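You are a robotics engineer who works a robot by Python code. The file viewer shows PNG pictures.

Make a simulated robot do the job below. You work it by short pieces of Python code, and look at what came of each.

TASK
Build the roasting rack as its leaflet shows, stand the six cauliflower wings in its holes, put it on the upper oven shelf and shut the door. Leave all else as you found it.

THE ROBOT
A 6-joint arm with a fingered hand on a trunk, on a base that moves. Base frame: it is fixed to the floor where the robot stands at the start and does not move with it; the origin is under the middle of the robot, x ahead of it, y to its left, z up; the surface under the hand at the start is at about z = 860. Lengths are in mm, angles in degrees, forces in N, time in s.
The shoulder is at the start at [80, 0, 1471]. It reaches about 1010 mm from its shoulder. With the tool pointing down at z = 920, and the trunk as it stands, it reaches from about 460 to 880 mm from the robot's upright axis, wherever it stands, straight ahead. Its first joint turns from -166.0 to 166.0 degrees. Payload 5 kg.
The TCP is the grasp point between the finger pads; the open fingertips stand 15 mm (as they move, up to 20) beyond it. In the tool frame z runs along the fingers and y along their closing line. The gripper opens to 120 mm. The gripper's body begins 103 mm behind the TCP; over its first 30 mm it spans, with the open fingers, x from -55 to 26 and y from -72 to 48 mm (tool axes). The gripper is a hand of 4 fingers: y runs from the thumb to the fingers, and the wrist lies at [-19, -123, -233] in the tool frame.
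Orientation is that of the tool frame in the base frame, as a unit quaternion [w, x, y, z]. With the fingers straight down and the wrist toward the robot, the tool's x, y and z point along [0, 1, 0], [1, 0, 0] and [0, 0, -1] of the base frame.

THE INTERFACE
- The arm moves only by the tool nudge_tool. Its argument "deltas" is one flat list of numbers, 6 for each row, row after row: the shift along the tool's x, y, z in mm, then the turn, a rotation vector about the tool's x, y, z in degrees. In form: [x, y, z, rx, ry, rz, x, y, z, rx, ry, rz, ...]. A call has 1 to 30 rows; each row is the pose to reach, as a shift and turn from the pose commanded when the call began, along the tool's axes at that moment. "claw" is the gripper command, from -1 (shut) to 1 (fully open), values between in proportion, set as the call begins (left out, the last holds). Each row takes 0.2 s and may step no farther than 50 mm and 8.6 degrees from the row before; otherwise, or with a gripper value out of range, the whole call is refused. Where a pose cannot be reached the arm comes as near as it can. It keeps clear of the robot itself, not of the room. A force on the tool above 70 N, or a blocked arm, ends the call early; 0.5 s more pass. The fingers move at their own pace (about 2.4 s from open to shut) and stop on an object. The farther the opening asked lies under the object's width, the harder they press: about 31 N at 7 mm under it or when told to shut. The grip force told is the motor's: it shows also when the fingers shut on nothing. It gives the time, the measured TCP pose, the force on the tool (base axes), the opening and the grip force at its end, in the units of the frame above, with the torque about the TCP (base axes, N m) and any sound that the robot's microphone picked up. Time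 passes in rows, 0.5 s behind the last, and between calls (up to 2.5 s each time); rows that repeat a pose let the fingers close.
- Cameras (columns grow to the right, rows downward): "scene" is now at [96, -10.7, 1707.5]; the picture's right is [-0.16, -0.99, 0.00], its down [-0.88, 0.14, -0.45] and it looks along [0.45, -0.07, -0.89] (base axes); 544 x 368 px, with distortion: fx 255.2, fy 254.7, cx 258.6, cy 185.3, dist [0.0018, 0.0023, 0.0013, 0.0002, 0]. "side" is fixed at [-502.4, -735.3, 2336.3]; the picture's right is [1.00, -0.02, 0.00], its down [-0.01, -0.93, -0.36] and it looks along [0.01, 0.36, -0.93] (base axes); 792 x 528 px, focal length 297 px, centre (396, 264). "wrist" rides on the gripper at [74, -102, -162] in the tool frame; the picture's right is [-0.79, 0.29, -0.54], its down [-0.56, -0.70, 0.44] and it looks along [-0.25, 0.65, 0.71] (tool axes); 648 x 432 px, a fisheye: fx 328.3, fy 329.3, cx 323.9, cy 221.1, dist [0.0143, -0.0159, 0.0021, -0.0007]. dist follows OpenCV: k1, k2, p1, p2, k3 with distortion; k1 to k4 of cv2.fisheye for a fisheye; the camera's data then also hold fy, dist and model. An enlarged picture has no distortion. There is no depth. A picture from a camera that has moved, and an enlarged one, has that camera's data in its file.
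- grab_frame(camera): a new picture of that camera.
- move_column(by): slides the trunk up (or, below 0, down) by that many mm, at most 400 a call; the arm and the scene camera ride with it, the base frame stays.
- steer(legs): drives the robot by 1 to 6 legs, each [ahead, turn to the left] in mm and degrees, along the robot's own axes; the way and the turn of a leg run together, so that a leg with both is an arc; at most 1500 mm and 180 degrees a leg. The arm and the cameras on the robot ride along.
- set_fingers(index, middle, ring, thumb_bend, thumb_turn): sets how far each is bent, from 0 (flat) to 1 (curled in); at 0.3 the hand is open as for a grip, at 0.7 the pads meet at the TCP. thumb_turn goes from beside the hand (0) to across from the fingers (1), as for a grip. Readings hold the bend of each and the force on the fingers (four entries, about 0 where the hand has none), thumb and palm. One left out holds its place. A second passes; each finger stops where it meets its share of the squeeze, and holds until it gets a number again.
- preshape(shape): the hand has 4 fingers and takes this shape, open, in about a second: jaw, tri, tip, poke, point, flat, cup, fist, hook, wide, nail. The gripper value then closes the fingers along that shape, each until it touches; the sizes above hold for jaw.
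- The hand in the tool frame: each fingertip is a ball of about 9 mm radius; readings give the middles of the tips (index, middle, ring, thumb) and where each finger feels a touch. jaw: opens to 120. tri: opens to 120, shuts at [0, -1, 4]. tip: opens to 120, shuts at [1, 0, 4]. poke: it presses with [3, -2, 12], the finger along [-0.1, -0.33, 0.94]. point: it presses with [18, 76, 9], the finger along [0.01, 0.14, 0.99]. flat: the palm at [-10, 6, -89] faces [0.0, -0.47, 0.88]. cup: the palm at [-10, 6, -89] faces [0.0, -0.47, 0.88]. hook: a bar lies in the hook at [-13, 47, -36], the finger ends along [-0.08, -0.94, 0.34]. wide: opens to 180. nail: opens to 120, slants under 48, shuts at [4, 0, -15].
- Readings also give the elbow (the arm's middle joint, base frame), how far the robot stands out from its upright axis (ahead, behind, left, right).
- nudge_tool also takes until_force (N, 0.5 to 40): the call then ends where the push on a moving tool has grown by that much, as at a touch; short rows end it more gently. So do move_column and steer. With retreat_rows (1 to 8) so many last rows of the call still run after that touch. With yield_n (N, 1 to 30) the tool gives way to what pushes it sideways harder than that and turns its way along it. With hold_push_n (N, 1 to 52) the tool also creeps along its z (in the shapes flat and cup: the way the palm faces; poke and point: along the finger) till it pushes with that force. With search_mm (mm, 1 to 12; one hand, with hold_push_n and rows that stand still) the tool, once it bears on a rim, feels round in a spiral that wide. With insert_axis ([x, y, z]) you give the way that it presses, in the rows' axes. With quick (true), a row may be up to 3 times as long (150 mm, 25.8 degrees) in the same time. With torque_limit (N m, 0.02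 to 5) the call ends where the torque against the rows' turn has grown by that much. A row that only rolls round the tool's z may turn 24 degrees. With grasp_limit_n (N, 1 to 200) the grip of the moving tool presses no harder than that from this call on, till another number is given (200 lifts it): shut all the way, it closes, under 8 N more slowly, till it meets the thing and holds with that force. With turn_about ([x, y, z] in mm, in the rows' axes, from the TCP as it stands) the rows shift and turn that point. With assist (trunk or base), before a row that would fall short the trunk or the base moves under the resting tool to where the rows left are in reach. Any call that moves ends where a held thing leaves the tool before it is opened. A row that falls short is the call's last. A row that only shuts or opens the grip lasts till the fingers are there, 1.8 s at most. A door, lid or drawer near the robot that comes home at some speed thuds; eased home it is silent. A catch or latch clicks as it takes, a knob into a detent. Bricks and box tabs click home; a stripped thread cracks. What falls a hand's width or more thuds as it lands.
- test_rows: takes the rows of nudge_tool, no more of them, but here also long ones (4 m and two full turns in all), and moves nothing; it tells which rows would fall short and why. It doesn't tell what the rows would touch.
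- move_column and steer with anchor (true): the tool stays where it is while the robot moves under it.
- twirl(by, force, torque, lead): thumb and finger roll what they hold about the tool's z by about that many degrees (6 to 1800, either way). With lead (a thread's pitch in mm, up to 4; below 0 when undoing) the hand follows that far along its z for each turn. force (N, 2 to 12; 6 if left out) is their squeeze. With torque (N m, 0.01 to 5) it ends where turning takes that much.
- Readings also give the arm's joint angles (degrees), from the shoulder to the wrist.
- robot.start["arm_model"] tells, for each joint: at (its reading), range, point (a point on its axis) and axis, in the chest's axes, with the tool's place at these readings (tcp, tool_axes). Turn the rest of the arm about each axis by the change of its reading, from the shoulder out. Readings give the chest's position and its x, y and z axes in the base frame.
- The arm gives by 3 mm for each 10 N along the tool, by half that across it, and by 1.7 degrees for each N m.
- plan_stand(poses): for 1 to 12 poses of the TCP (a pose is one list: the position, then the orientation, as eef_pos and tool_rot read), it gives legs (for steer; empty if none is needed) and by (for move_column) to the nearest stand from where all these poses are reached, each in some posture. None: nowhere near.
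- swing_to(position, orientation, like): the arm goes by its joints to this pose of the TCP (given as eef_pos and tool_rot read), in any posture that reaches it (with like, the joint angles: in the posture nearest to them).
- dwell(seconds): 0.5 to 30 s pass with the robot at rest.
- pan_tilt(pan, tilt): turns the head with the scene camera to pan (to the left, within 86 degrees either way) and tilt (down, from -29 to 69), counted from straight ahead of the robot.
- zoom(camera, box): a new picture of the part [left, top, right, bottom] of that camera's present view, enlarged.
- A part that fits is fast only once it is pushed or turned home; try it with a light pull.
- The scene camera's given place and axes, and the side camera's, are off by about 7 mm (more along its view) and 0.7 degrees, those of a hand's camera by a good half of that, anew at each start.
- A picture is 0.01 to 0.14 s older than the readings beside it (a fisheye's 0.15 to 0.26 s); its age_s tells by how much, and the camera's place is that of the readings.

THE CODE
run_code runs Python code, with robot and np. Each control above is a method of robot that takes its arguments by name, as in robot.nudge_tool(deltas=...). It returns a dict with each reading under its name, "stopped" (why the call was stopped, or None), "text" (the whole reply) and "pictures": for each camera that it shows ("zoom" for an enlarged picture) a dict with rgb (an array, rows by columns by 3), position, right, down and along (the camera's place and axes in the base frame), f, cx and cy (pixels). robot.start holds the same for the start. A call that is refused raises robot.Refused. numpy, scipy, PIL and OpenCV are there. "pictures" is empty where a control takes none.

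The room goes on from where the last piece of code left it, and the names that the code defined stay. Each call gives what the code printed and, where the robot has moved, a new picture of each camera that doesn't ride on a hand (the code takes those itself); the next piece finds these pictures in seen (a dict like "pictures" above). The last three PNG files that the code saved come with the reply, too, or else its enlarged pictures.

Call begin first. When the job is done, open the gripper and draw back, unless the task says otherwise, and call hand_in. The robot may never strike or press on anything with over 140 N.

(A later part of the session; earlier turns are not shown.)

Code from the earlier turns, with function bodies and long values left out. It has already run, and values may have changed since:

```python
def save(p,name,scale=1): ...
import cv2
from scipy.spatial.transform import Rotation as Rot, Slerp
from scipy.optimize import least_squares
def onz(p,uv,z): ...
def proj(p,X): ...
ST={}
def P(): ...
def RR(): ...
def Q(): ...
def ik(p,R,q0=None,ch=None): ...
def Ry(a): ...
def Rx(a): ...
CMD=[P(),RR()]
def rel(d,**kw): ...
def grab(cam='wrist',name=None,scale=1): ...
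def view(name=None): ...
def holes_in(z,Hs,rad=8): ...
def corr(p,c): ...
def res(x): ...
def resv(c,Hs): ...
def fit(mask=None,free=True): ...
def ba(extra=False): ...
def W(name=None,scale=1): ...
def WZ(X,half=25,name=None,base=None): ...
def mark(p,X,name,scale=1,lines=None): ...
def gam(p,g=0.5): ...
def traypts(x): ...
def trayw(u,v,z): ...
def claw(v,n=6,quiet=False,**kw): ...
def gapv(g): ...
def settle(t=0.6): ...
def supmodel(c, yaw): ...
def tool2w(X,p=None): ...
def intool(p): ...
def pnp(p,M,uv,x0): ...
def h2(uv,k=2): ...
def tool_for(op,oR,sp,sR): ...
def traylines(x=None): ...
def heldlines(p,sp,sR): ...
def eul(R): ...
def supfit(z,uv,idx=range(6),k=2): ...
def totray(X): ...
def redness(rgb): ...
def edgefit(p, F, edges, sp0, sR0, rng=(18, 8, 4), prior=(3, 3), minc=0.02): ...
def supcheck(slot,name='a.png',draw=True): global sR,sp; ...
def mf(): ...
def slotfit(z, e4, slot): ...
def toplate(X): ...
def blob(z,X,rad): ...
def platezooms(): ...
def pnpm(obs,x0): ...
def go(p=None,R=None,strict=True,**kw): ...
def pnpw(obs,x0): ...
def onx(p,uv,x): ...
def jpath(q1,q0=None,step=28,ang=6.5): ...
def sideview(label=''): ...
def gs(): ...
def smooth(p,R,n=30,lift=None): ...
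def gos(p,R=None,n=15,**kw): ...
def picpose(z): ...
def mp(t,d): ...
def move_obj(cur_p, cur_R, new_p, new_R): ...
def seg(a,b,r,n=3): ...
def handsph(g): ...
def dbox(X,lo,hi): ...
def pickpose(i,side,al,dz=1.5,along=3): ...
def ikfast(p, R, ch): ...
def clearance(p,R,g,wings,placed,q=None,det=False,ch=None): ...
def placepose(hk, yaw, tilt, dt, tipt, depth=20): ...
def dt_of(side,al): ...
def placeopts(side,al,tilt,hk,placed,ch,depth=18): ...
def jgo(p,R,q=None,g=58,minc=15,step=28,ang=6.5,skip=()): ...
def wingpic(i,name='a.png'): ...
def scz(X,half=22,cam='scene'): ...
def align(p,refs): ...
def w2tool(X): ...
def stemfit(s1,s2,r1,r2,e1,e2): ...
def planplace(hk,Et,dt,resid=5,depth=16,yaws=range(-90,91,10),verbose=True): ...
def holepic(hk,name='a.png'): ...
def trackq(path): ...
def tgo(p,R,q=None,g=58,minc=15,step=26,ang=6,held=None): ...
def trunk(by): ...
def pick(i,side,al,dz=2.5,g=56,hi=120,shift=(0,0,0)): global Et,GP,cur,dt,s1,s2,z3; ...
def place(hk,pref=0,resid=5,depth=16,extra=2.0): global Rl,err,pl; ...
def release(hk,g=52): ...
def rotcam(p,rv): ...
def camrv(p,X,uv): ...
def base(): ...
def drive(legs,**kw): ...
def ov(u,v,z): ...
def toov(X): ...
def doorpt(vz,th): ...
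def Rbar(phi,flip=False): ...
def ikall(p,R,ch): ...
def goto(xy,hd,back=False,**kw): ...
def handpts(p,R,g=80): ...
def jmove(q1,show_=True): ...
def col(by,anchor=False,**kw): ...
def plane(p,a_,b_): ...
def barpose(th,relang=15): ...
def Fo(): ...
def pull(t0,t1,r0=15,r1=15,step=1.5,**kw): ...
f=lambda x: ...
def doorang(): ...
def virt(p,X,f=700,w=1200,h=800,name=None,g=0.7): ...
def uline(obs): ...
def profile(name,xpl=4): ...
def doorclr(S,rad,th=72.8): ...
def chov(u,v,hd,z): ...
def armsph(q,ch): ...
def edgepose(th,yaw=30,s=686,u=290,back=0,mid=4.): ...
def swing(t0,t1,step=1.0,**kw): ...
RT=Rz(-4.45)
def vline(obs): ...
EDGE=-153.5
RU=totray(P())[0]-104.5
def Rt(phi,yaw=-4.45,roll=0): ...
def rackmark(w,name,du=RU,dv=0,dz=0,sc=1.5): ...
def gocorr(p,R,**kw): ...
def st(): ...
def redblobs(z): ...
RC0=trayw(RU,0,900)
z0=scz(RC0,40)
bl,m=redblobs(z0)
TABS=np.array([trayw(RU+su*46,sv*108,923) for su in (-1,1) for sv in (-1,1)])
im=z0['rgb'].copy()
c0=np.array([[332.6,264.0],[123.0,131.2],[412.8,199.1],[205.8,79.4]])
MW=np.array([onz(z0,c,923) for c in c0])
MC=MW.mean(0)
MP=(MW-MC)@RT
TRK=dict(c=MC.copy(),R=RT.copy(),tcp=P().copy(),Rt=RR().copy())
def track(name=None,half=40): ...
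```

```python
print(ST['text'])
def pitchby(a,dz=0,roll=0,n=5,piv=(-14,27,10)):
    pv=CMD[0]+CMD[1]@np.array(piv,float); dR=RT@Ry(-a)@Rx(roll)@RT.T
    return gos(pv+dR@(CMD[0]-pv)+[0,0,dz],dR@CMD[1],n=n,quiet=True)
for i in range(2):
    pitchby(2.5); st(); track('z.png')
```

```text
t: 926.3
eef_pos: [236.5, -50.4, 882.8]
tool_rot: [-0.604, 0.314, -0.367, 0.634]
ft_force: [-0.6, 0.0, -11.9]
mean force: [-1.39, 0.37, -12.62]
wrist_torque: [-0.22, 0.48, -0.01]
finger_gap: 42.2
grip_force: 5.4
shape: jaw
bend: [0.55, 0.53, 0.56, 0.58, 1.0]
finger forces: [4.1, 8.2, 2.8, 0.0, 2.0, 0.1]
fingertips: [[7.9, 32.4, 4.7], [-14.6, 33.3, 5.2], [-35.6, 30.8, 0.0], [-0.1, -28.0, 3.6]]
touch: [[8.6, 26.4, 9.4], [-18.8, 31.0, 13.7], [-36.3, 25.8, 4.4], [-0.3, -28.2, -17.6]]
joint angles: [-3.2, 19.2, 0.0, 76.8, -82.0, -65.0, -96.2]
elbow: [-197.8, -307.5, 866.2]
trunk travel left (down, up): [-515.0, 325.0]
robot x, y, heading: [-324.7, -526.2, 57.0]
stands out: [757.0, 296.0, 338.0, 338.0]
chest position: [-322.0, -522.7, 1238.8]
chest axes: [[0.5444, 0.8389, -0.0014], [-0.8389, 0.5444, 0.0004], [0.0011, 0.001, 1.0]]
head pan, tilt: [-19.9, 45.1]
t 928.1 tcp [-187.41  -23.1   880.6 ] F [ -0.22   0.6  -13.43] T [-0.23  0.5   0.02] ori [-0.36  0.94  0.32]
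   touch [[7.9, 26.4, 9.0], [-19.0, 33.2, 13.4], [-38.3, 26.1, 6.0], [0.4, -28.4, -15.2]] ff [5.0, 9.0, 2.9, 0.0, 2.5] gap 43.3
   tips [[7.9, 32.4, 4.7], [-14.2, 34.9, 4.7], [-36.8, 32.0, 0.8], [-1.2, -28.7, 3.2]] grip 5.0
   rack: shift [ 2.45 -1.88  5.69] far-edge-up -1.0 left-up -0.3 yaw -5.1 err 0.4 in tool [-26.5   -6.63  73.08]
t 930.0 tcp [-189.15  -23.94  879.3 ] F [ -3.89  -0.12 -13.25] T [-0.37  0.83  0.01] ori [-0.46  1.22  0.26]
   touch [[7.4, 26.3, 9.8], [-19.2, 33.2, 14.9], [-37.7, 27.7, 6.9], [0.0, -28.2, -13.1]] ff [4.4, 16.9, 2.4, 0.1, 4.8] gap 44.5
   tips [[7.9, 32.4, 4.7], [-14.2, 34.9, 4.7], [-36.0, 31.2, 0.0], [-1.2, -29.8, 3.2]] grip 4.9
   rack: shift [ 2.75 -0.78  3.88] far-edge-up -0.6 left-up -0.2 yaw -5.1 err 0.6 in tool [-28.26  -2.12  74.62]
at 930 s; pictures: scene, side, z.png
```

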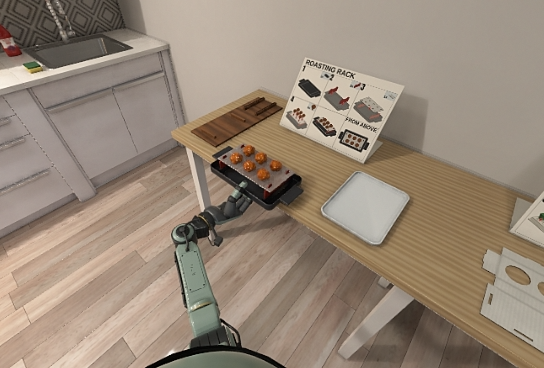

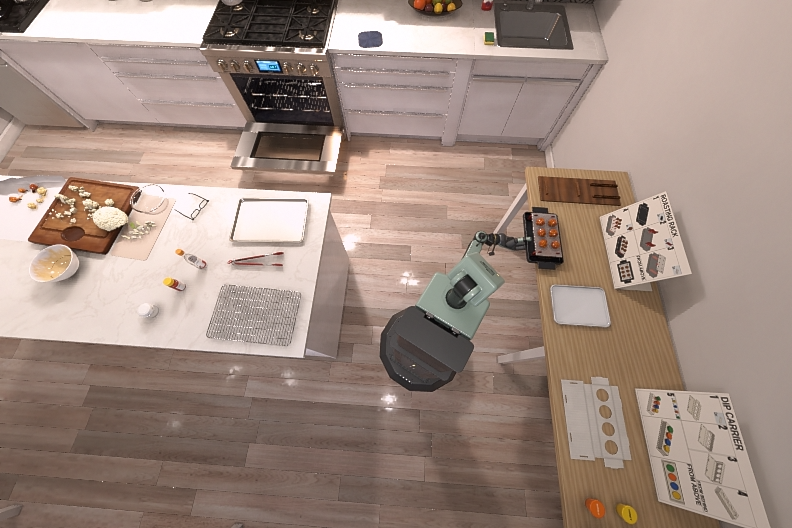

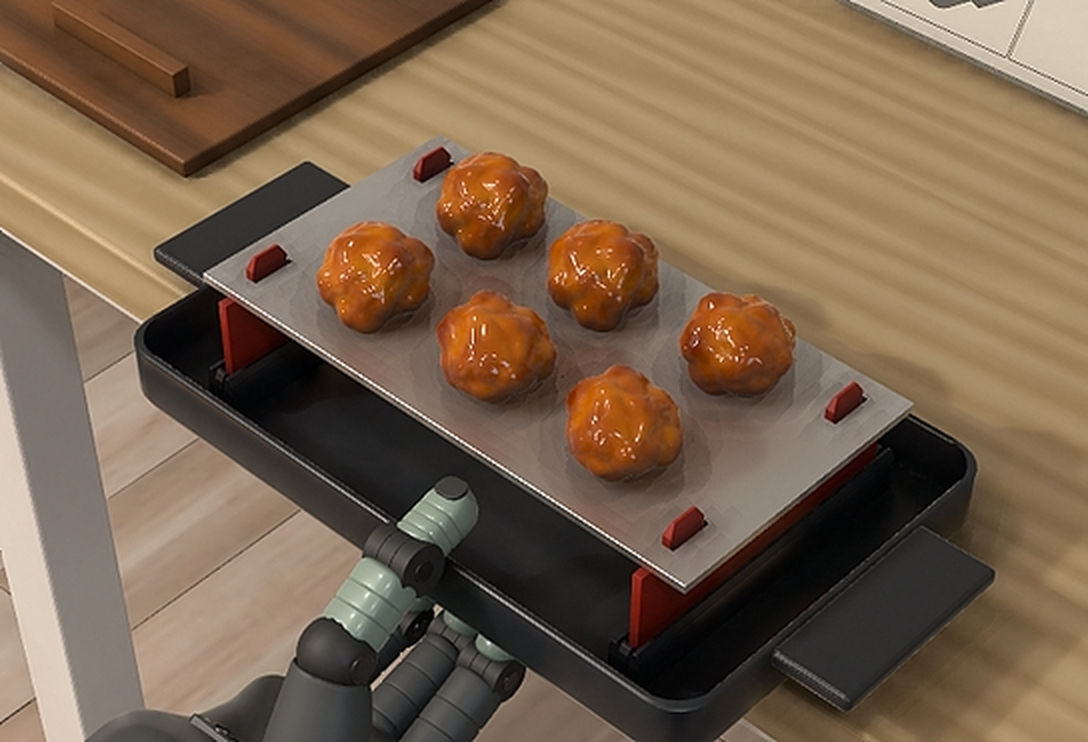

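```python
pitchby(-5,n=8); st()
gos(CMD[0]+[0,0,-11.],n=8,quiet=True); st(); track()
claw(gapv(56),n=5,quiet=True); st(); track('z.png')
```

```text
t 932.6 tcp [-187.66  -22.52  882.5 ] F [ -0.02  -0.96 -12.47] T [-0.23  0.34  0.04] ori [-0.47  0.43  0.31]
   touch [[7.5, 27.0, 9.0], [-18.1, 31.8, 13.9], [-35.8, 26.6, 4.1], [-0.1, -26.9, -16.9]] ff [4.2, 7.2, 1.8, 0.0, 1.0] gap 43.6
   tips [[7.9, 32.4, 4.7], [-14.2, 34.9, 4.7], [-36.2, 32.5, 0.1], [-1.3, -26.6, 3.2]] grip 5.0
t 935.3 tcp [-185.56  -23.66  874.8 ] F [1.06 2.04 0.38] T [-0.11  0.52 -0.02] ori [-0.05  0.74  0.27]
   touch [[8.2, 23.3, 8.5], [-17.9, 27.6, 13.0], [-35.9, 23.3, 3.9], [-0.6, -27.5, -18.2]] ff [5.4, 4.9, 1.5, 0.0, 13.2] gap 40.6
   tips [[8.4, 28.1, 4.1], [-13.8, 30.6, 4.8], [-36.1, 29.4, -0.1], [-0.8, -26.9, 3.2]] grip 16.6
   rack: shift [0.21 0.21 2.07] far-edge-up 1.5 left-up -0.2 yaw -4.8 err 0.0 in tool [-29.7  -13.37  70.25]
t 938.6 tcp [-188.7  -23.3  874.9] F [-4.27 -0.35  0.48] T [-0.01  0.07 -0.02] ori [ 0.13 -0.06  0.35]
   touch [[12.1, 39.7, 14.9], None, None, None] ff [3.7, 0.0, 0.0, 0.1, 0.0] gap 56.0
   tips [[7.8, 36.7, 3.7], [-15.0, 37.3, 5.2], [-36.4, 37.8, -0.1], [-0.1, -37.6, 4.8]] grip 0.1
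   rack: shift [2.23 0.54 0.89] far-edge-up -0.0 left-up -0.2 yaw -4.8 err 0.1 in tool [-29.61  -8.42  74.06]
at 939 s; pictures: scene, side, z.png
```

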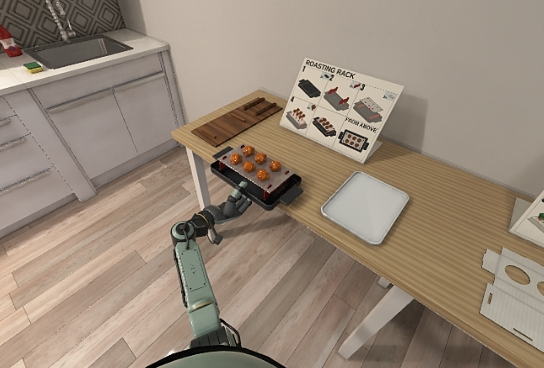

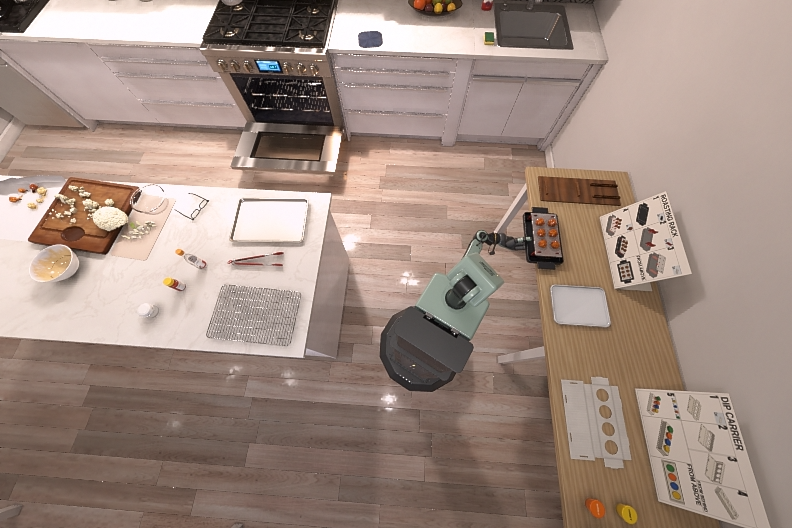

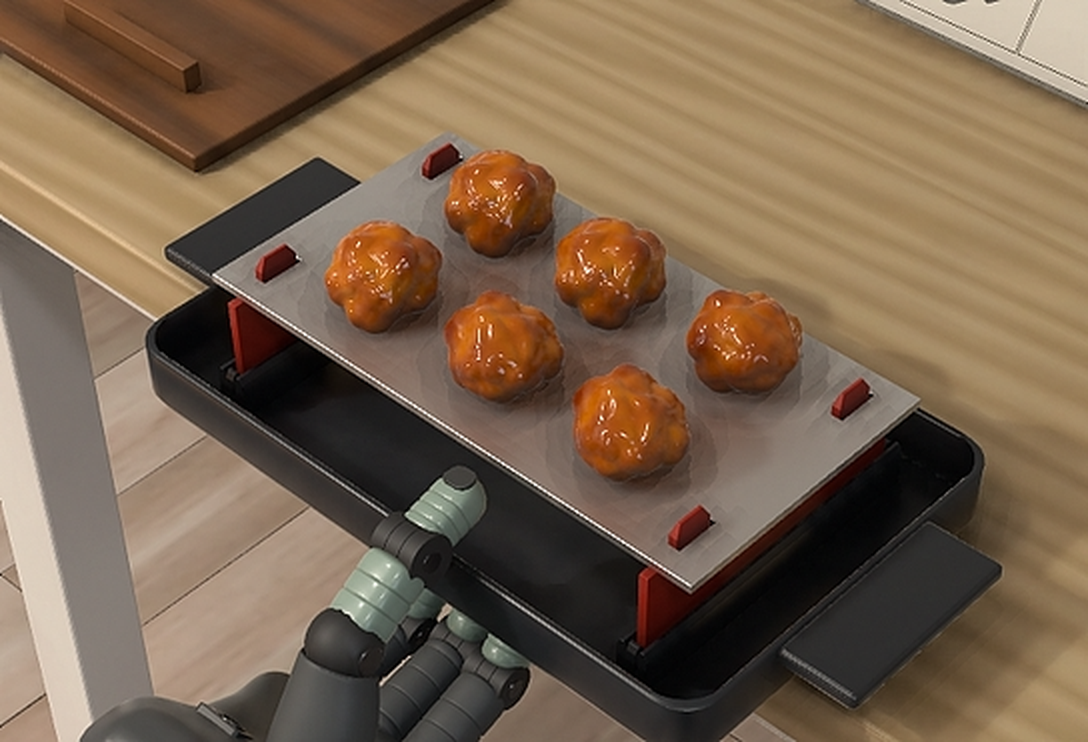

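```python
rel(RT@np.array([-12,0,-1]),step=4,quiet=True); st(); track()
rel(RT@np.array([-150,0,0]),step=20,quiet=True); settle(); 
sc=grab('scene'); cpos=np.array(sc['position']); pt=trayw(-380,0,1020)
x=cpos-pt; x/=np.linalg.norm(x); print(x)
z0=np.cross(x,[0,0,-1.]); z0/=np.linalg.norm(z0)
if z0[0]<0: z0=-z0
for pitch in (40,55,70):
    Rp=np.array([x,np.cross(z0,x),z0]).T@Rx(pitch)
    print(pitch,ik(pt,Rp),Rp[:,2])
```

```text
t 941.1 tcp [-197.4   -24.88  874.6 ] F [ 0.17  0.26 -0.13] T [-0.01 -0.   -0.03] ori [ 0.17 -0.16  0.24]
   touch None ff [0.0, 0.1, 0.1, 0.1, 0.1] gap 56.2
   tips [[8.2, 37.2, 5.7], [-15.6, 37.6, 4.3], [-36.4, 37.8, -0.1], [0.2, -38.8, 4.0]] grip 0.1
   rack: shift [2.33 0.67 0.75] far-edge-up -0.1 left-up -0.2 yaw -4.8 err 0.1 in tool [-31.42  -3.52  81.43]
[-0.4  -0.61  0.68]
40 (array([ -23.29,   29.89,   76.86,  -98.65, -109.72, -151.51]), 2.897528138204197e-11) [ 0.88 -0.05  0.47]
55 (array([ -22.87,   21.36,   82.65, -105.36,  -96.77, -150.37]), 1.487592483413671e-11) [0.78 0.15 0.6 ]
70 (array([ -20.32,   13.42,   87.3 , -112.69,  -82.68, -146.38]), 2.882876511010314e-13) [0.64 0.35 0.69]
at 944 s; pictures: scene, side, 1147_zoom.png
```

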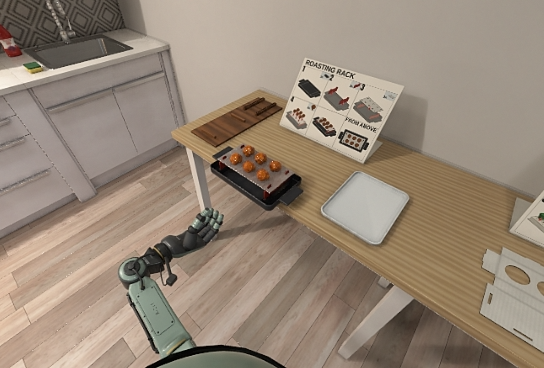

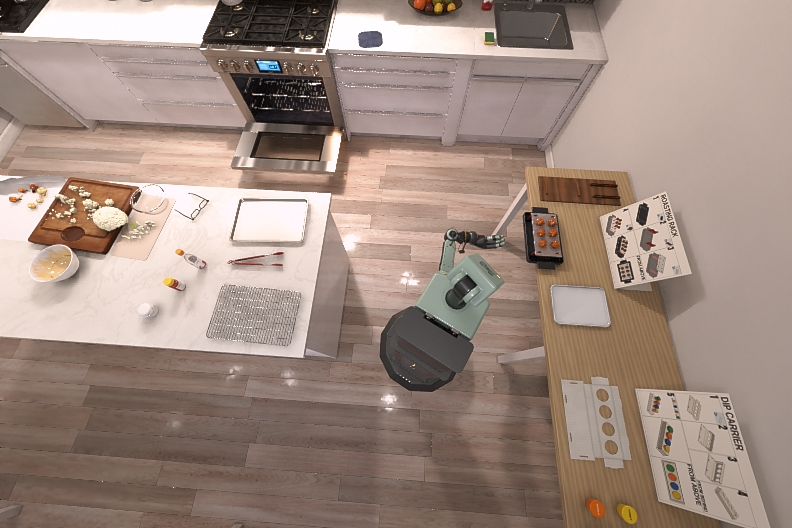

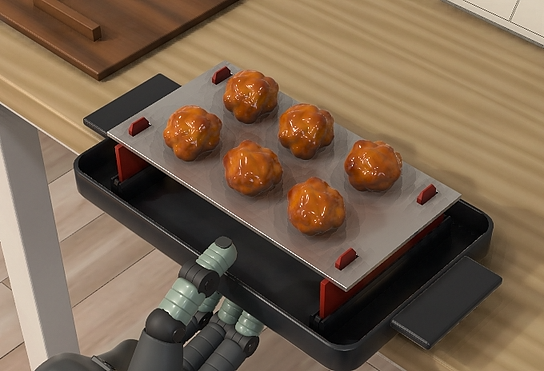

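```python
Rp=np.array([x,np.cross(z0,x),z0]).T@Rx(55)
go(pt,Rp,step=25); settle()
def profile(name,xpl=0,k=7):
    z=scz(P()+RR()@np.array([0,-8,-35.]),30)
    y0,y1,za,zb=-70,55,-100,25
    ys,zs=np.meshgrid(np.arange(y0*k,y1*k)/k,np.arange(za*k,zb*k)/k,indexing='ij')
    X=P()+np.stack([np.full_like(ys,xpl),ys,zs],-1).reshape(-1,3)@RR().T
    uv=proj(z,X).reshape(ys.shape+(2,)).astype(np.float32)
    im=cv2.remap(z['rgb'],uv[...,0],uv[...,1],cv2.INTER_CUBIC)
    for a in range(y0,y1,10): cv2.line(im,(0,(a-y0)*k),(im.shape[1],(a-y0)*k),(0,255,255),1); cv2.putText(im,str(a),(2,(a-y0)*k-2),0,.45,(255,255,0),1)
    for a in range(za,zb,10): cv2.line(im,((a-za)*k,0),((a-za)*k,im.shape[0]),(0,255,255),1); cv2.putText(im,str(a),((a-za)*k+2,14),0,.45,(255,255,0),1)
    for t in ST['fingertips']: cv2.circle(im,(int((t[2]-za)*k),int((t[1]-y0)*k)),9*k,(255,0,0),1)
    save(im,name); return z
for g in (34,18,6):
    claw(gapv(g),n=6); settle(); print(ST['fingertips']); profile('p%d.png'%g)
```

```text
t 946.6 pos [  45.3  -11.3 1023.3] F [ 0.7  0.2 -0.1] T [0.03 0.   0.04] gap 56.2 grip 0.0 q [ -22.9   21.5   82.7 -105.3  -96.6 -150.3] stopped None {}
t 949.1 pos [  45.5  -11.4 1023. ] F [-0.4 -0.4  0.3] T [ 0.01 -0.02  0.03] gap 33.5 grip 0.1 q [ -22.9   21.5   82.6 -105.3  -96.6 -150.1] stopped None {}
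   tips [[7.1, 24.4, 5.3], [-14.1, 25.2, 5.2], [-36.2, 26.7, -0.2], [0.5, -26.6, 2.7]] ff [0.1, 0.0, 0.1, 0.0, 0.0, 0.0] bend [0.59, 0.59, 0.59, 0.58, 1.0]
[[7.1, 24.4, 5.3], [-14.1, 25.2, 5.2], [-36.2, 26.7, -0.2], [0.5, -26.6, 2.7]]
t 951.7 pos [  45.5  -11.4 1023. ] F [0.4 0.1 0. ] T [-0.02  0.    0.02] gap 18.8 grip 0.1 q [ -22.9   21.5   82.6 -105.3  -96.6 -150.1] stopped None {}
   tips [[7.7, 17.9, 5.7], [-13.6, 18.2, 4.0], [-35.4, 18.7, -0.7], [0.1, -19.5, 3.3]] ff [0.0, 0.1, 0.0, 0.0, 0.1, 0.0] bend [0.64, 0.64, 0.64, 0.64, 1.0]
[[7.7, 17.9, 5.7], [-13.6, 18.2, 4.0], [-35.4, 18.7, -0.7], [0.1, -19.5, 3.3]]
t 954.1 pos [  45.5  -11.4 1023. ] F [ 0.6 -0.3  1.7] T [ 0.02 -0.03  0.01] gap 4.7 grip 0.0 q [ -22.9   21.5   82.6 -105.3  -96.6 -150.1] stopped None {}
   tips [[7.0, 12.4, 5.1], [-13.9, 12.1, 4.7], [-36.5, 12.8, 0.3], [-0.7, -12.9, 4.6]] ff [0.1, 0.1, 0.1, 0.1, 0.0, 0.0] bend [0.68, 0.68, 0.68, 0.69, 1.0]
[[7.0, 12.4, 5.1], [-13.9, 12.1, 4.7], [-36.5, 12.8, 0.3], [-0.7, -12.9, 4.6]]
at 955 s; pictures: scene, side, p34.png, p18.png, p6.png
```

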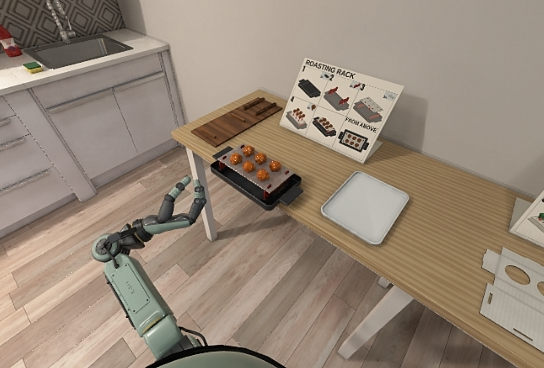

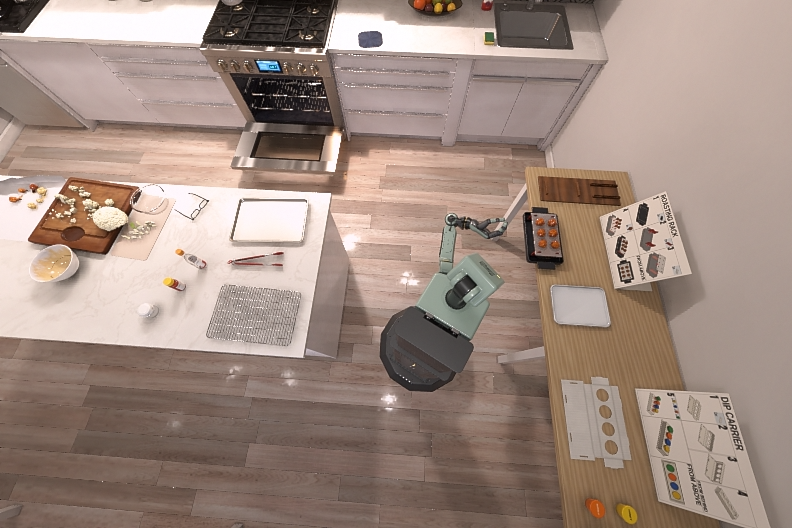

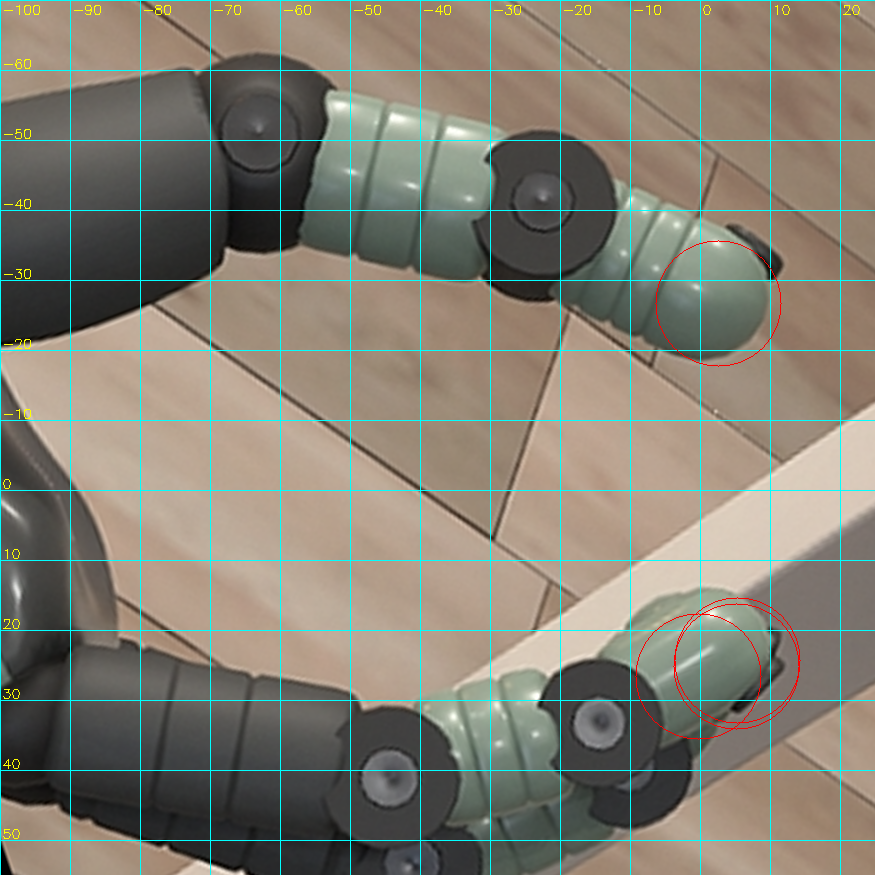

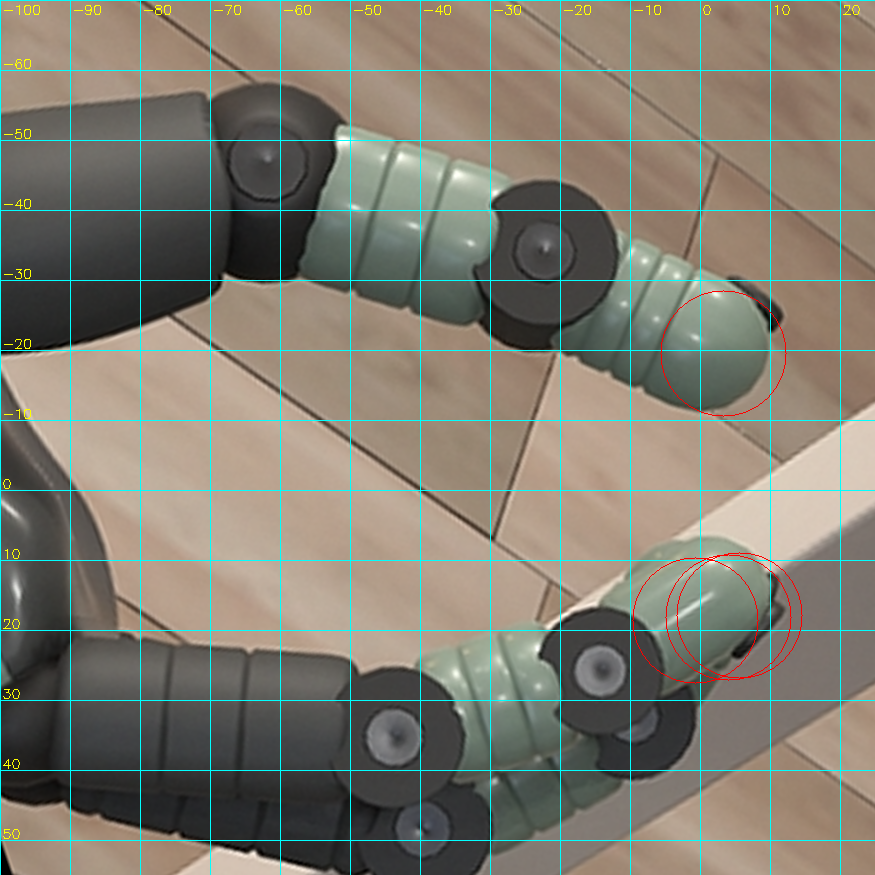

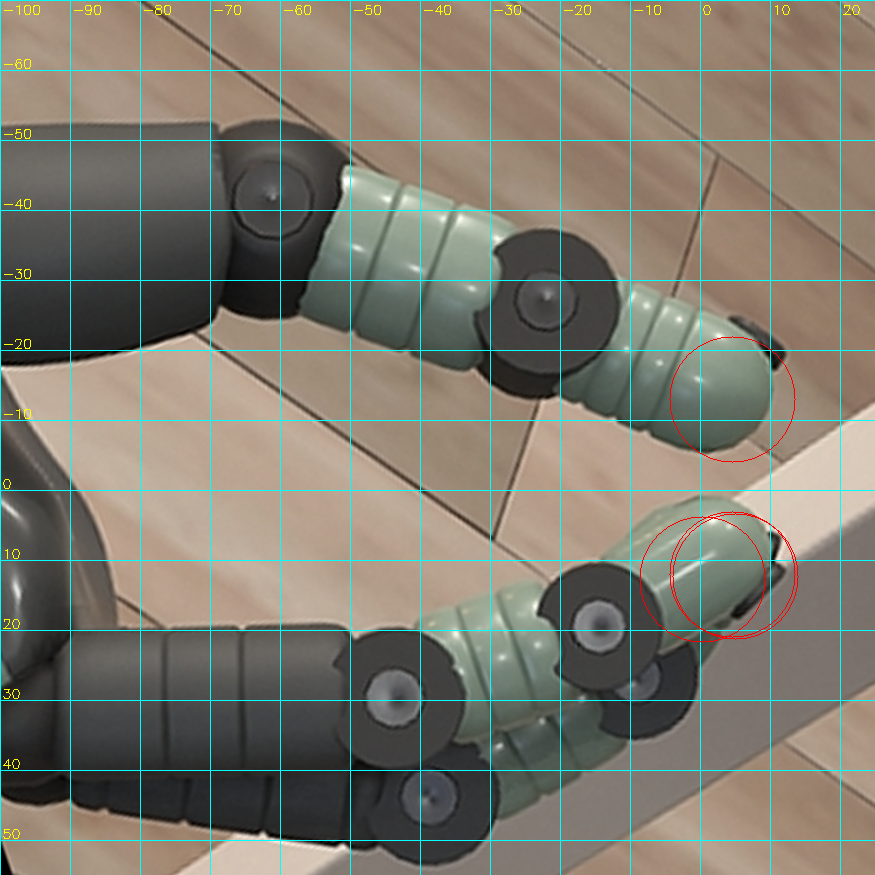

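```python
GG=[5,18,34,58]
TH={'tip':[(-13,4),(-19.5,3.5),(-26.6,3.3),(-39.7,3)],'ip':[(-23.3,-18.5),(-30.2,-19),(-37.4,-19),(-50,-19)],'mcp':[(-36.7,-57.5),(-42,-58.5),(-46.4,-59),(-51,-59)]}
FI={'tip':[(12.2,5),(18,5),(25,5),(39,5)],'dip':[(21.5,-10.5),(27.5,-10.5),(35,-10.5),(47,-10)],'pip':[(31.5,-40),(37,-40),(43,-41),(51,-41)]}
def ip_(tab,g): a=np.array(tab,float); return np.array([np.interp(g,GG,a[:,0]),np.interp(g,GG,a[:,1])])
def circ(g):
    t,i,m=[ip_(TH[k],g) for k in ('tip','ip','mcp')]; T=[]
    for s in np.linspace(0,1,10): T.append((*(t+(i-t)*s),9.5+1.2*s)); T.append((*(i+(m-i)*s),11.3))
    T+=[(*i,12),(*m,14),(*(t+[-6,6]),4)]
    for s in np.linspace(0,1,6): T.append((*(m+(np.array([-36,-105])-m)*s),14+4*s))
    t,d,p=[ip_(FI[k],g) for k in ('tip','dip','pip')]; F=[]
    for s in np.linspace(0,1,6): F+= [(*(t+(d-t)*s),9.2),(*(d+(p-d)*s),9.5),(*(p+(np.array([33,-95])-p)*s),11)]
    return np.array(T),np.array(F)
def bd(X,lo,hi): 
    d=np.maximum(np.array(lo)-X,X-np.array(hi)); return np.linalg.norm(np.maximum(d,0),axis=1)+np.minimum(d.max(1),0)
def clr2(f,h,phi,g,OH=62):
    a=np.radians(phi); M=np.array([[np.sin(a),-np.cos(a)],[np.cos(a),np.sin(a)]])
    T,F=circ(g); XT=T[:,:2]@M+[f,h]; XF=F[:,:2]@M+[f,h]
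    return dict(rim=(bd(XT,[0,0],[3,30.5])-T[:,2]).min(),plate=(bd(XT,[24.5,54.5],[150,58.7])-T[:,2]).min(),floor=(bd(XT,[0,0],[178,5.5])-T[:,2]).min(),
                under=(bd(XF,[0,0],[178,5.5])-F[:,2]).min(),table=(bd(XF,[OH,-35],[400,0])-F[:,2]).min())
for phi in (-7.5,-15):
    for g in (40,):
        print('phi',phi,'g',g)
        for f in range(-25,50,5):
            hs=np.arange(-15,35,.5); c=[min(clr2(f,h,phi,g).values()) for h in hs]; k=int(np.argmax(c))
            print('  f',f,'h',hs[k],{a:round(b,1) for a,b in clr2(f,hs[k],phi,g).items()})
print('final'); 
for phi in (-5,-7.5,-10): print(phi,{a:round(b,1) for a,b in clr2(45,3.3,phi,5).items()})
```

```text
phi -7.5 g 40
  f -25 h 20.0 {'rim': np.float64(16.4), 'plate': np.float64(31.7), 'floor': np.float64(37.7), 'under': np.float64(16.2), 'table': np.float64(76.6)}
  f -20 h 19.0 {'rim': np.float64(12.4), 'plate': np.float64(26.7), 'floor': np.float64(35.1), 'under': np.float64(12.0), 'table': np.float64(71.6)}
  f -15 h 17.5 {'rim': np.float64(8.5), 'plate': np.float64(21.8), 'floor': np.float64(32.4), 'under': np.float64(8.7), 'table': np.float64(66.6)}
  f -10 h 16.5 {'rim': np.float64(6.0), 'plate': np.float64(17.0), 'floor': np.float64(30.8), 'under': np.float64(6.0), 'table': np.float64(61.6)}
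  f -5 h 15.5 {'rim': np.float64(4.7), 'plate': np.float64(12.3), 'floor': np.float64(29.7), 'under': np.float64(4.7), 'table': np.float64(56.6)}
  f 0 h 15.0 {'rim': np.float64(4.8), 'plate': np.float64(7.8), 'floor': np.float64(29.2), 'under': np.float64(4.7), 'table': np.float64(51.6)}
  f 5 h 13.0 {'rim': np.float64(5.2), 'plate': np.float64(5.1), 'floor': np.float64(27.2), 'under': np.float64(6.7), 'table': np.float64(46.6)}
  f 10 h 10.5 {'rim': np.float64(5.6), 'plate': np.float64(5.7), 'floor': np.float64(24.7), 'under': np.float64(9.2), 'table': np.float64(41.6)}
  f 15 h 8.0 {'rim': np.float64(5.9), 'plate': np.float64(5.9), 'floor': np.float64(22.2), 'under': np.float64(11.7), 'table': np.float64(36.6)}
  f 20 h 5.0 {'rim': np.float64(5.5), 'plate': np.float64(5.4), 'floor': np.float64(19.2), 'under': np.float64(14.7), 'table': np.float64(31.6)}
  f 25 h 2.0 {'rim': np.float64(4.5), 'plate': np.float64(4.3), 'floor': np.float64(16.2), 'under': np.float64(17.7), 'table': np.float64(26.6)}
  f 30 h -1.0 {'rim': np.float64(3.4), 'plate': np.float64(3.1), 'floor': np.float64(13.2), 'under': np.float64(20.7), 'table': np.float64(21.6)}
  f 35 h -3.0 {'rim': np.float64(3.0), 'plate': np.float64(3.1), 'floor': np.float64(11.2), 'under': np.float64(22.7), 'table': np.float64(16.6)}
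  f 40 h -4.0 {'rim': np.float64(3.7), 'plate': np.float64(3.4), 'floor': np.float64(10.2), 'under': np.float64(23.7), 'table': np.float64(11.6)}
  f 45 h -5.5 {'rim': np.float64(3.7), 'plate': np.float64(3.2), 'floor': np.float64(8.7), 'under': np.float64(25.2), 'table': np.float64(6.6)}
phi -15 g 40
  f -25 h 27.0 {'rim': np.float64(18.8), 'plate': np.float64(27.3), 'floor': np.float64(42.0), 'under': np.float64(18.4), 'table': np.float64(80.3)}
  f -20 h 24.0 {'rim': np.float64(13.9), 'plate': np.float64(22.3), 'floor': np.float64(37.9), 'under': np.float64(13.9), 'table': np.float64(75.3)}
  f -15 h 21.5 {'rim': np.float64(10.0), 'plate': np.float64(17.3), 'floor': np.float64(34.7), 'under': np.float64(9.8), 'table': np.float64(70.3)}
  f -10 h 19.0 {'rim': np.float64(7.0), 'plate': np.float64(12.6), 'floor': np.float64(32.0), 'under': np.float64(6.7), 'table': np.float64(65.3)}
  f -5 h 17.0 {'rim': np.float64(5.3), 'plate': np.float64(8.5), 'floor': np.float64(30.0), 'under': np.float64(4.8), 'table': np.float64(60.3)}
  f 0 h 14.5 {'rim': np.float64(4.9), 'plate': np.float64(6.0), 'floor': np.float64(27.5), 'under': np.float64(5.3), 'table': np.float64(55.3)}
  f 5 h 12.0 {'rim': np.float64(5.9), 'plate': np.float64(6.3), 'floor': np.float64(25.0), 'under': np.float64(7.6), 'table': np.float64(50.3)}
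  f 10 h 8.5 {'rim': np.float64(6.2), 'plate': np.float64(6.1), 'floor': np.float64(21.5), 'under': np.float64(11.1), 'table': np.float64(45.3)}
  f 15 h 4.0 {'rim': np.float64(5.7), 'plate': np.float64(5.9), 'floor': np.float64(17.0), 'under': np.float64(15.6), 'table': np.float64(40.3)}
  f 20 h 0.0 {'rim': np.float64(4.4), 'plate': np.float64(4.2), 'floor': np.float64(13.0), 'under': np.float64(19.6), 'table': np.float64(35.3)}
  f 25 h -3.5 {'rim': np.float64(3.8), 'plate': np.float64(3.7), 'floor': np.float64(9.5), 'under': np.float64(23.1), 'table': np.float64(30.3)}
  f 30 h -5.5 {'rim': np.float64(4.1), 'plate': np.float64(4.1), 'floor': np.float64(7.5), 'under': np.float64(25.1), 'table': np.float64(25.3)}
  f 35 h -8.0 {'rim': np.float64(4.0), 'plate': np.float64(4.3), 'floor': np.float64(5.0), 'under': np.float64(27.6), 'table': np.float64(20.4)}
  f 40 h -9.5 {'rim': np.float64(4.8), 'plate': np.float64(3.6), 'floor': np.float64(3.5), 'under': np.float64(29.1), 'table': np.float64(15.6)}
  f 45 h -10.5 {'rim': np.float64(6.0), 'plate': np.float64(2.5), 'floor': np.float64(2.5), 'under': np.float64(30.1), 'table': np.float64(10.8)}
final
-5 {'rim': np.float64(-2.9), 'plate': np.float64(11.1), 'floor': np.float64(0.9), 'under': np.float64(0.1), 'table': np.float64(3.9)}
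-7.5 {'rim': np.float64(-0.8), 'plate': np.float64(9.5), 'floor': np.float64(0.7), 'under': np.float64(0.2), 'table': np.float64(4.4)}
-10 {'rim': np.float64(1.4), 'plate': np.float64(7.6), 'floor': np.float64(0.4), 'under': np.float64(0.4), 'table': np.float64(5.0)}
at 955 s; pictures: none, as the robot has not moved
```

```python
claw(gapv(42),n=6,quiet=True)
RU=-126.2; WALL=RU-89; Z0=859.6; PH=-8; Rk=Rt(PH); VV=-26.5
def fh(f,h): return trayw(WALL+f,VV,Z0+h)
def fhnow(): o=totray(P()); return np.round([o[0]-WALL,o[1],o[2]-Z0],1)
for f,h in ((-120,40),(-30,19),(45,0),(45,60)): print(ik(fh(f,h),Rk,np.array([0,20,80,-60,-70,-100.])))
go(trayw(-360,VV,960),Rt(15),step=25)
go(fh(-120,30),Rk,step=25)
gocorr(fh(-35,19),Rk,step=15); print(fhnow(),eul(RR()@Rk.T),Q())
w=W(); z=WZ([trayw(-215,-25,830),trayw(-215,-25,930)],45,base=w); rackmark(z,'z.png',du=RU,dz=1)
```

```text
(array([ -13.85,   21.51,  106.66,  -45.74, -107.22, -127.23]), 2.1319873337082405e-11)
(array([  -3.95,   23.81,   98.86,  -40.46,  -97.71, -129.42]), 2.995675534203527e-13)
(array([   3.27,   27.36,   89.46,  -36.94,  -89.23, -130.67]), 3.046539501453815e-13)
(array([   3.27,   30.91,   94.33,  -37.17,  -95.94, -135.74]), 5.313543114819547e-12)
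t 959.4 pos [ 62.5 -39.2 959.7] F [-0.1  0.4 -0.9] T [ 0.   -0.04  0.01] gap 38.9 grip 0.2 q [ -22.1   17.4  106.3  -68.1  -96.5 -123.3] stopped None {}
t 960.7 pos [ 86.9 -41.1 890.1] F [0.7 0.7 0.2] T [ 0.04 -0.01  0.  ] gap 39.0 grip 0.1 q [ -14.    20.5  106.2  -45.4 -105.7 -126.3] stopped None {}
[-33.9 -26.   17.3] [ 0.17 -0.32  0.53] [  -4.4   23.2   99.5  -40.5  -97.4 -129.4]
at 964 s; pictures: scene, side, z.png
```

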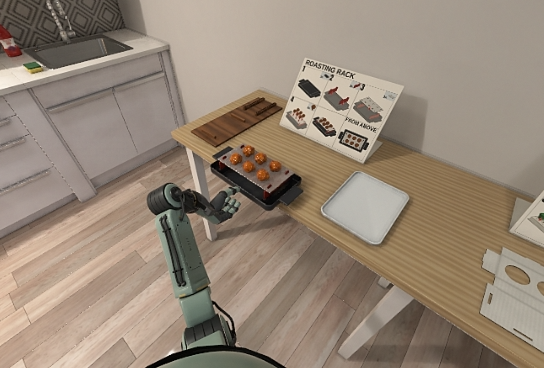

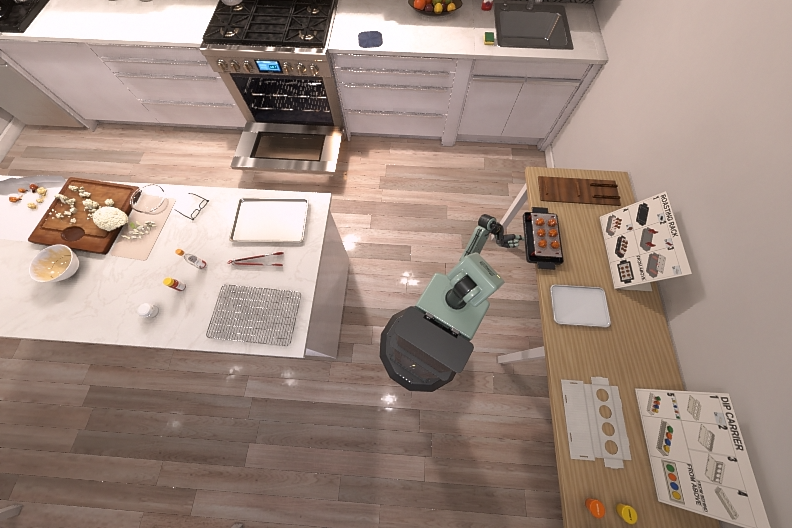

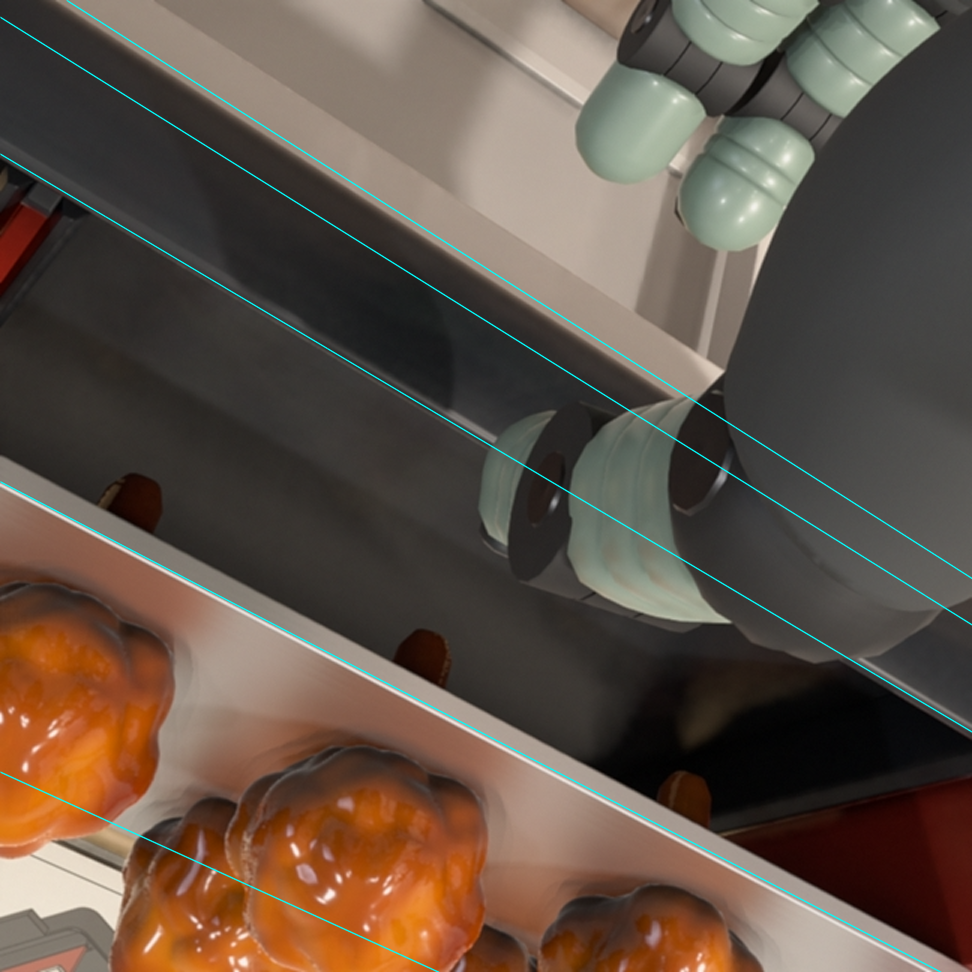

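```python
def stepto(f,h,R=None,uf=2.0):
    R=CMD[1] if R is None else R
    tgt=fh(f,h); r=go(CMD[0]+(tgt-P()),R,step=4,until_force=uf,quiet=True); settle(0.5)
    n=fhnow(); c=clr2(n[0],n[2],PH,ST['finger_gap'],OH=EDGE-1-WALL)
    print(n,'gap',ST['finger_gap'],'F',(mf()@RT).round(1),'touch',ST.get('touch'),{a:float(round(b,1)) for a,b in c.items()},r['stopped'])
    return r['stopped'] or (ST.get('touch') is not None and max(ST['finger forces'])>1.0)
for f,h in ((-20,18),(-10,16.5),(-2,15),(5,13),(12,9.5),(19,5.5)):
    if stepto(f,h): break
z=scz(P(),22); save(z,'z.png',2)
w=W(); z=WZ([P()],70,'z2.png',base=w)
```

```text
[-22.2 -27.8  19.3] gap 39.0 F [-0.1 -0.6  0.2] touch None {'rim': 13.4, 'plate': 28.7, 'floor': 35.4, 'under': 13.8, 'table': 72.6} None
[ -7.4 -25.1  17.2] gap 39.0 F [-0.1  0.3  0. ] touch None {'rim': 5.8, 'plate': 14.2, 'floor': 30.8, 'under': 3.6, 'table': 57.8} None
[ -3.8 -27.7  15.2] gap 39.0 F [-0.2  0.  -0.3] touch None {'rim': 3.8, 'plate': 11.3, 'floor': 28.8, 'under': 4.2, 'table': 54.2} None
[  5.2 -24.4  12. ] gap 39.0 F [0.2 0.1 0. ] touch None {'rim': 4.0, 'plate': 6.2, 'floor': 25.6, 'under': 7.1, 'table': 45.2} None
[ 12.3 -28.8   8.7] gap 39.0 F [ 0.1 -0.1 -0.1] touch None {'rim': 4.8, 'plate': 7.3, 'floor': 22.3, 'under': 10.4, 'table': 38.1} None
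[ 19.1 -25.    7.2] gap 39.0 F [ 0.1 -0.   0.3] touch None {'rim': 7.1, 'plate': 4.5, 'floor': 20.8, 'under': 11.9, 'table': 31.3} None
at 973 s; pictures: scene, side, z.png, z2.png
```

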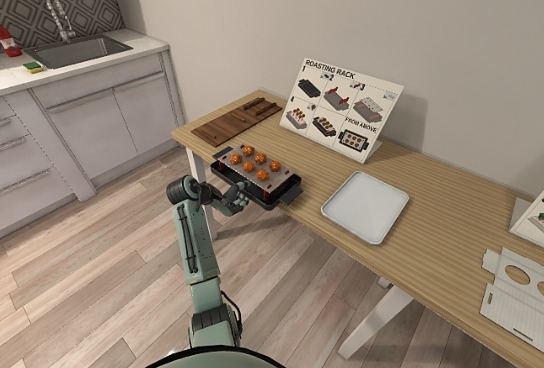

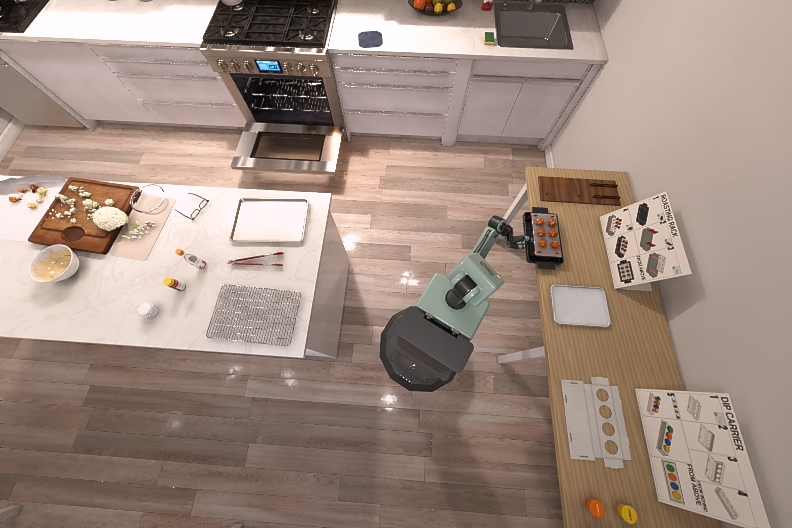

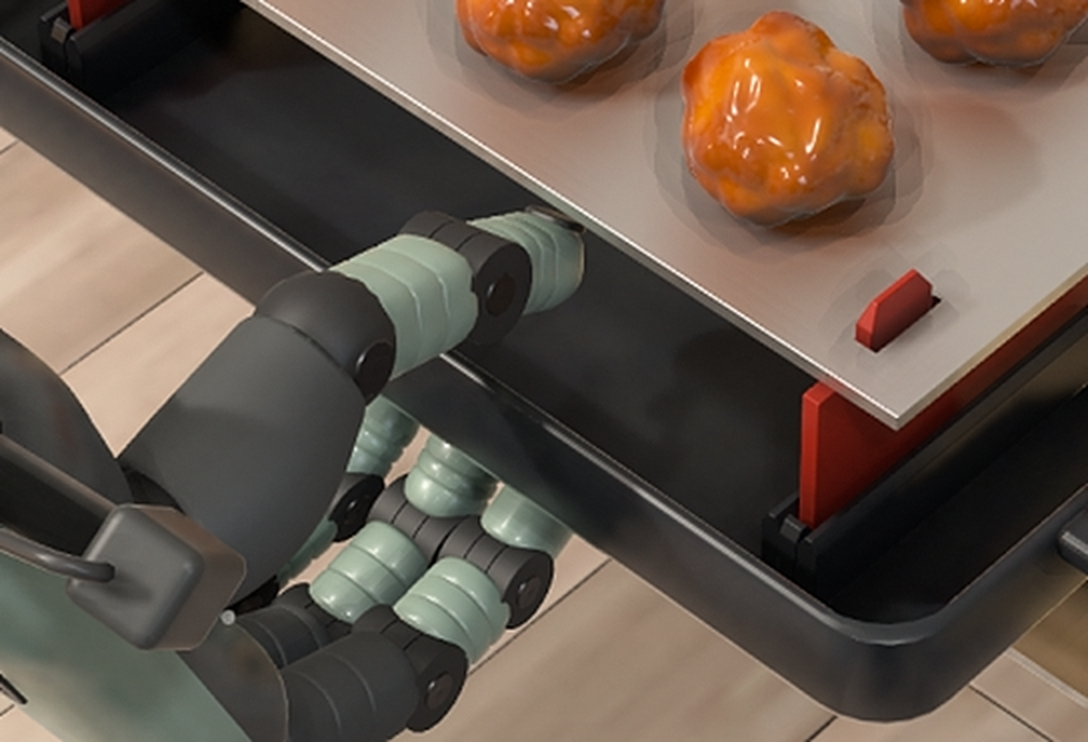

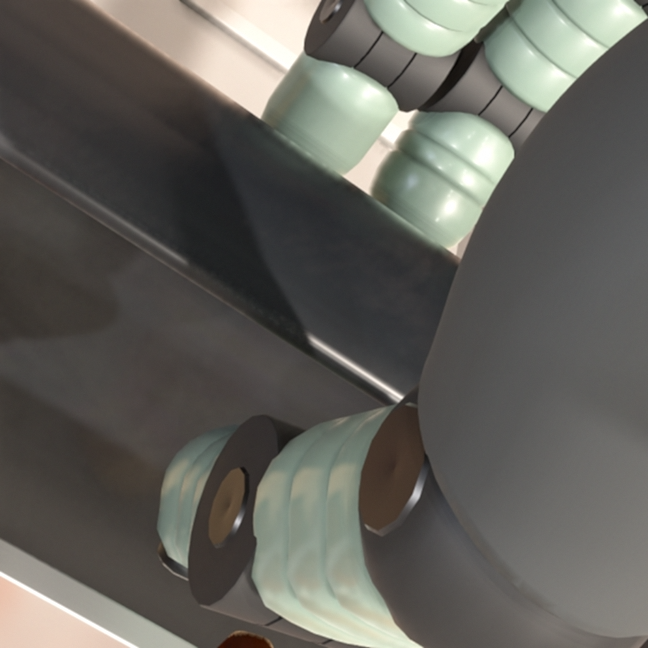

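```python
def besth(f,g,phi=None):
    phi=PH if phi is None else phi
    hs=np.arange(-15,35,.25); c=[min(v for k,v in clr2(f,h,phi,g).items() if k!='table') for h in hs]; k=int(np.argmax(c)); return hs[k],c[k]
OFF=CMD[0]-P()
def stepto(f,h,R=None,uf=2.0):
    global OFF
    R=CMD[1] if R is None else R
    r=go(fh(f,h)+OFF,R,step=4,until_force=uf,quiet=True); settle(0.5)
    if not r['stopped']: OFF=0.7*OFF+0.3*(CMD[0]-P())
    n=fhnow(); c=clr2(n[0],n[2],PH,ST['finger_gap'],OH=EDGE-1-WALL)
    print(n,'gap',ST['finger_gap'],'F',(mf()@RT).round(1),'touch',ST.get('touch'),{a:float(round(b,1)) for a,b in c.items()},r['stopped'])
    return r['stopped'] or (ST.get('touch') is not None and max(ST['finger forces'])>1.0)
print(OFF); OFF*=0.5
claw(gapv(32),n=4,quiet=True); gs()
bad=stepto(23,besth(23,32)[0]+1.5)
if not bad:
    claw(gapv(25),n=4,quiet=True); gs()
    for f in (29,36,43):
        bad=stepto(f,besth(f,25)[0])
        if bad: break
z=scz(P(),22); save(z,'z.png',2)
w=W(); z=WZ([P()],70,'z2.png',base=w)
```

```text
[-0.06 -2.15 -1.7 ]
   touch None ff [0.0, 0.1, 0.0, 0.0, 0.1] gap 33.9
[ 22.  -24.5   9.5] gap 34.1 F [-0.3 -0.1  0.3] touch None {'rim': 7.5, 'plate': 3.2, 'floor': 20.4, 'under': 6.8, 'table': 28.0} None
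   touch None ff [0.0, 0.0, 0.1, 0.1, 0.0] gap 24.2
[ 28.5 -25.7   6.6] gap 24.2 F [-0.3 -0.5 -0.2] touch None {'rim': 3.7, 'plate': 4.2, 'floor': 13.2, 'under': 5.4, 'table': 20.9} None
[ 36.9 -26.1   3.4] gap 24.2 F [-0.  -0.  -0.2] touch None {'rim': 4.0, 'plate': 3.9, 'floor': 10.0, 'under': 8.6, 'table': 12.5} None
[ 42.3 -25.3   0.8] gap 24.2 F [-0.3  0.1  0. ] touch None {'rim': 3.8, 'plate': 4.3, 'floor': 7.4, 'under': 11.2, 'table': 7.1} None
at 980 s; pictures: scene, side, z.png, z2.png
```

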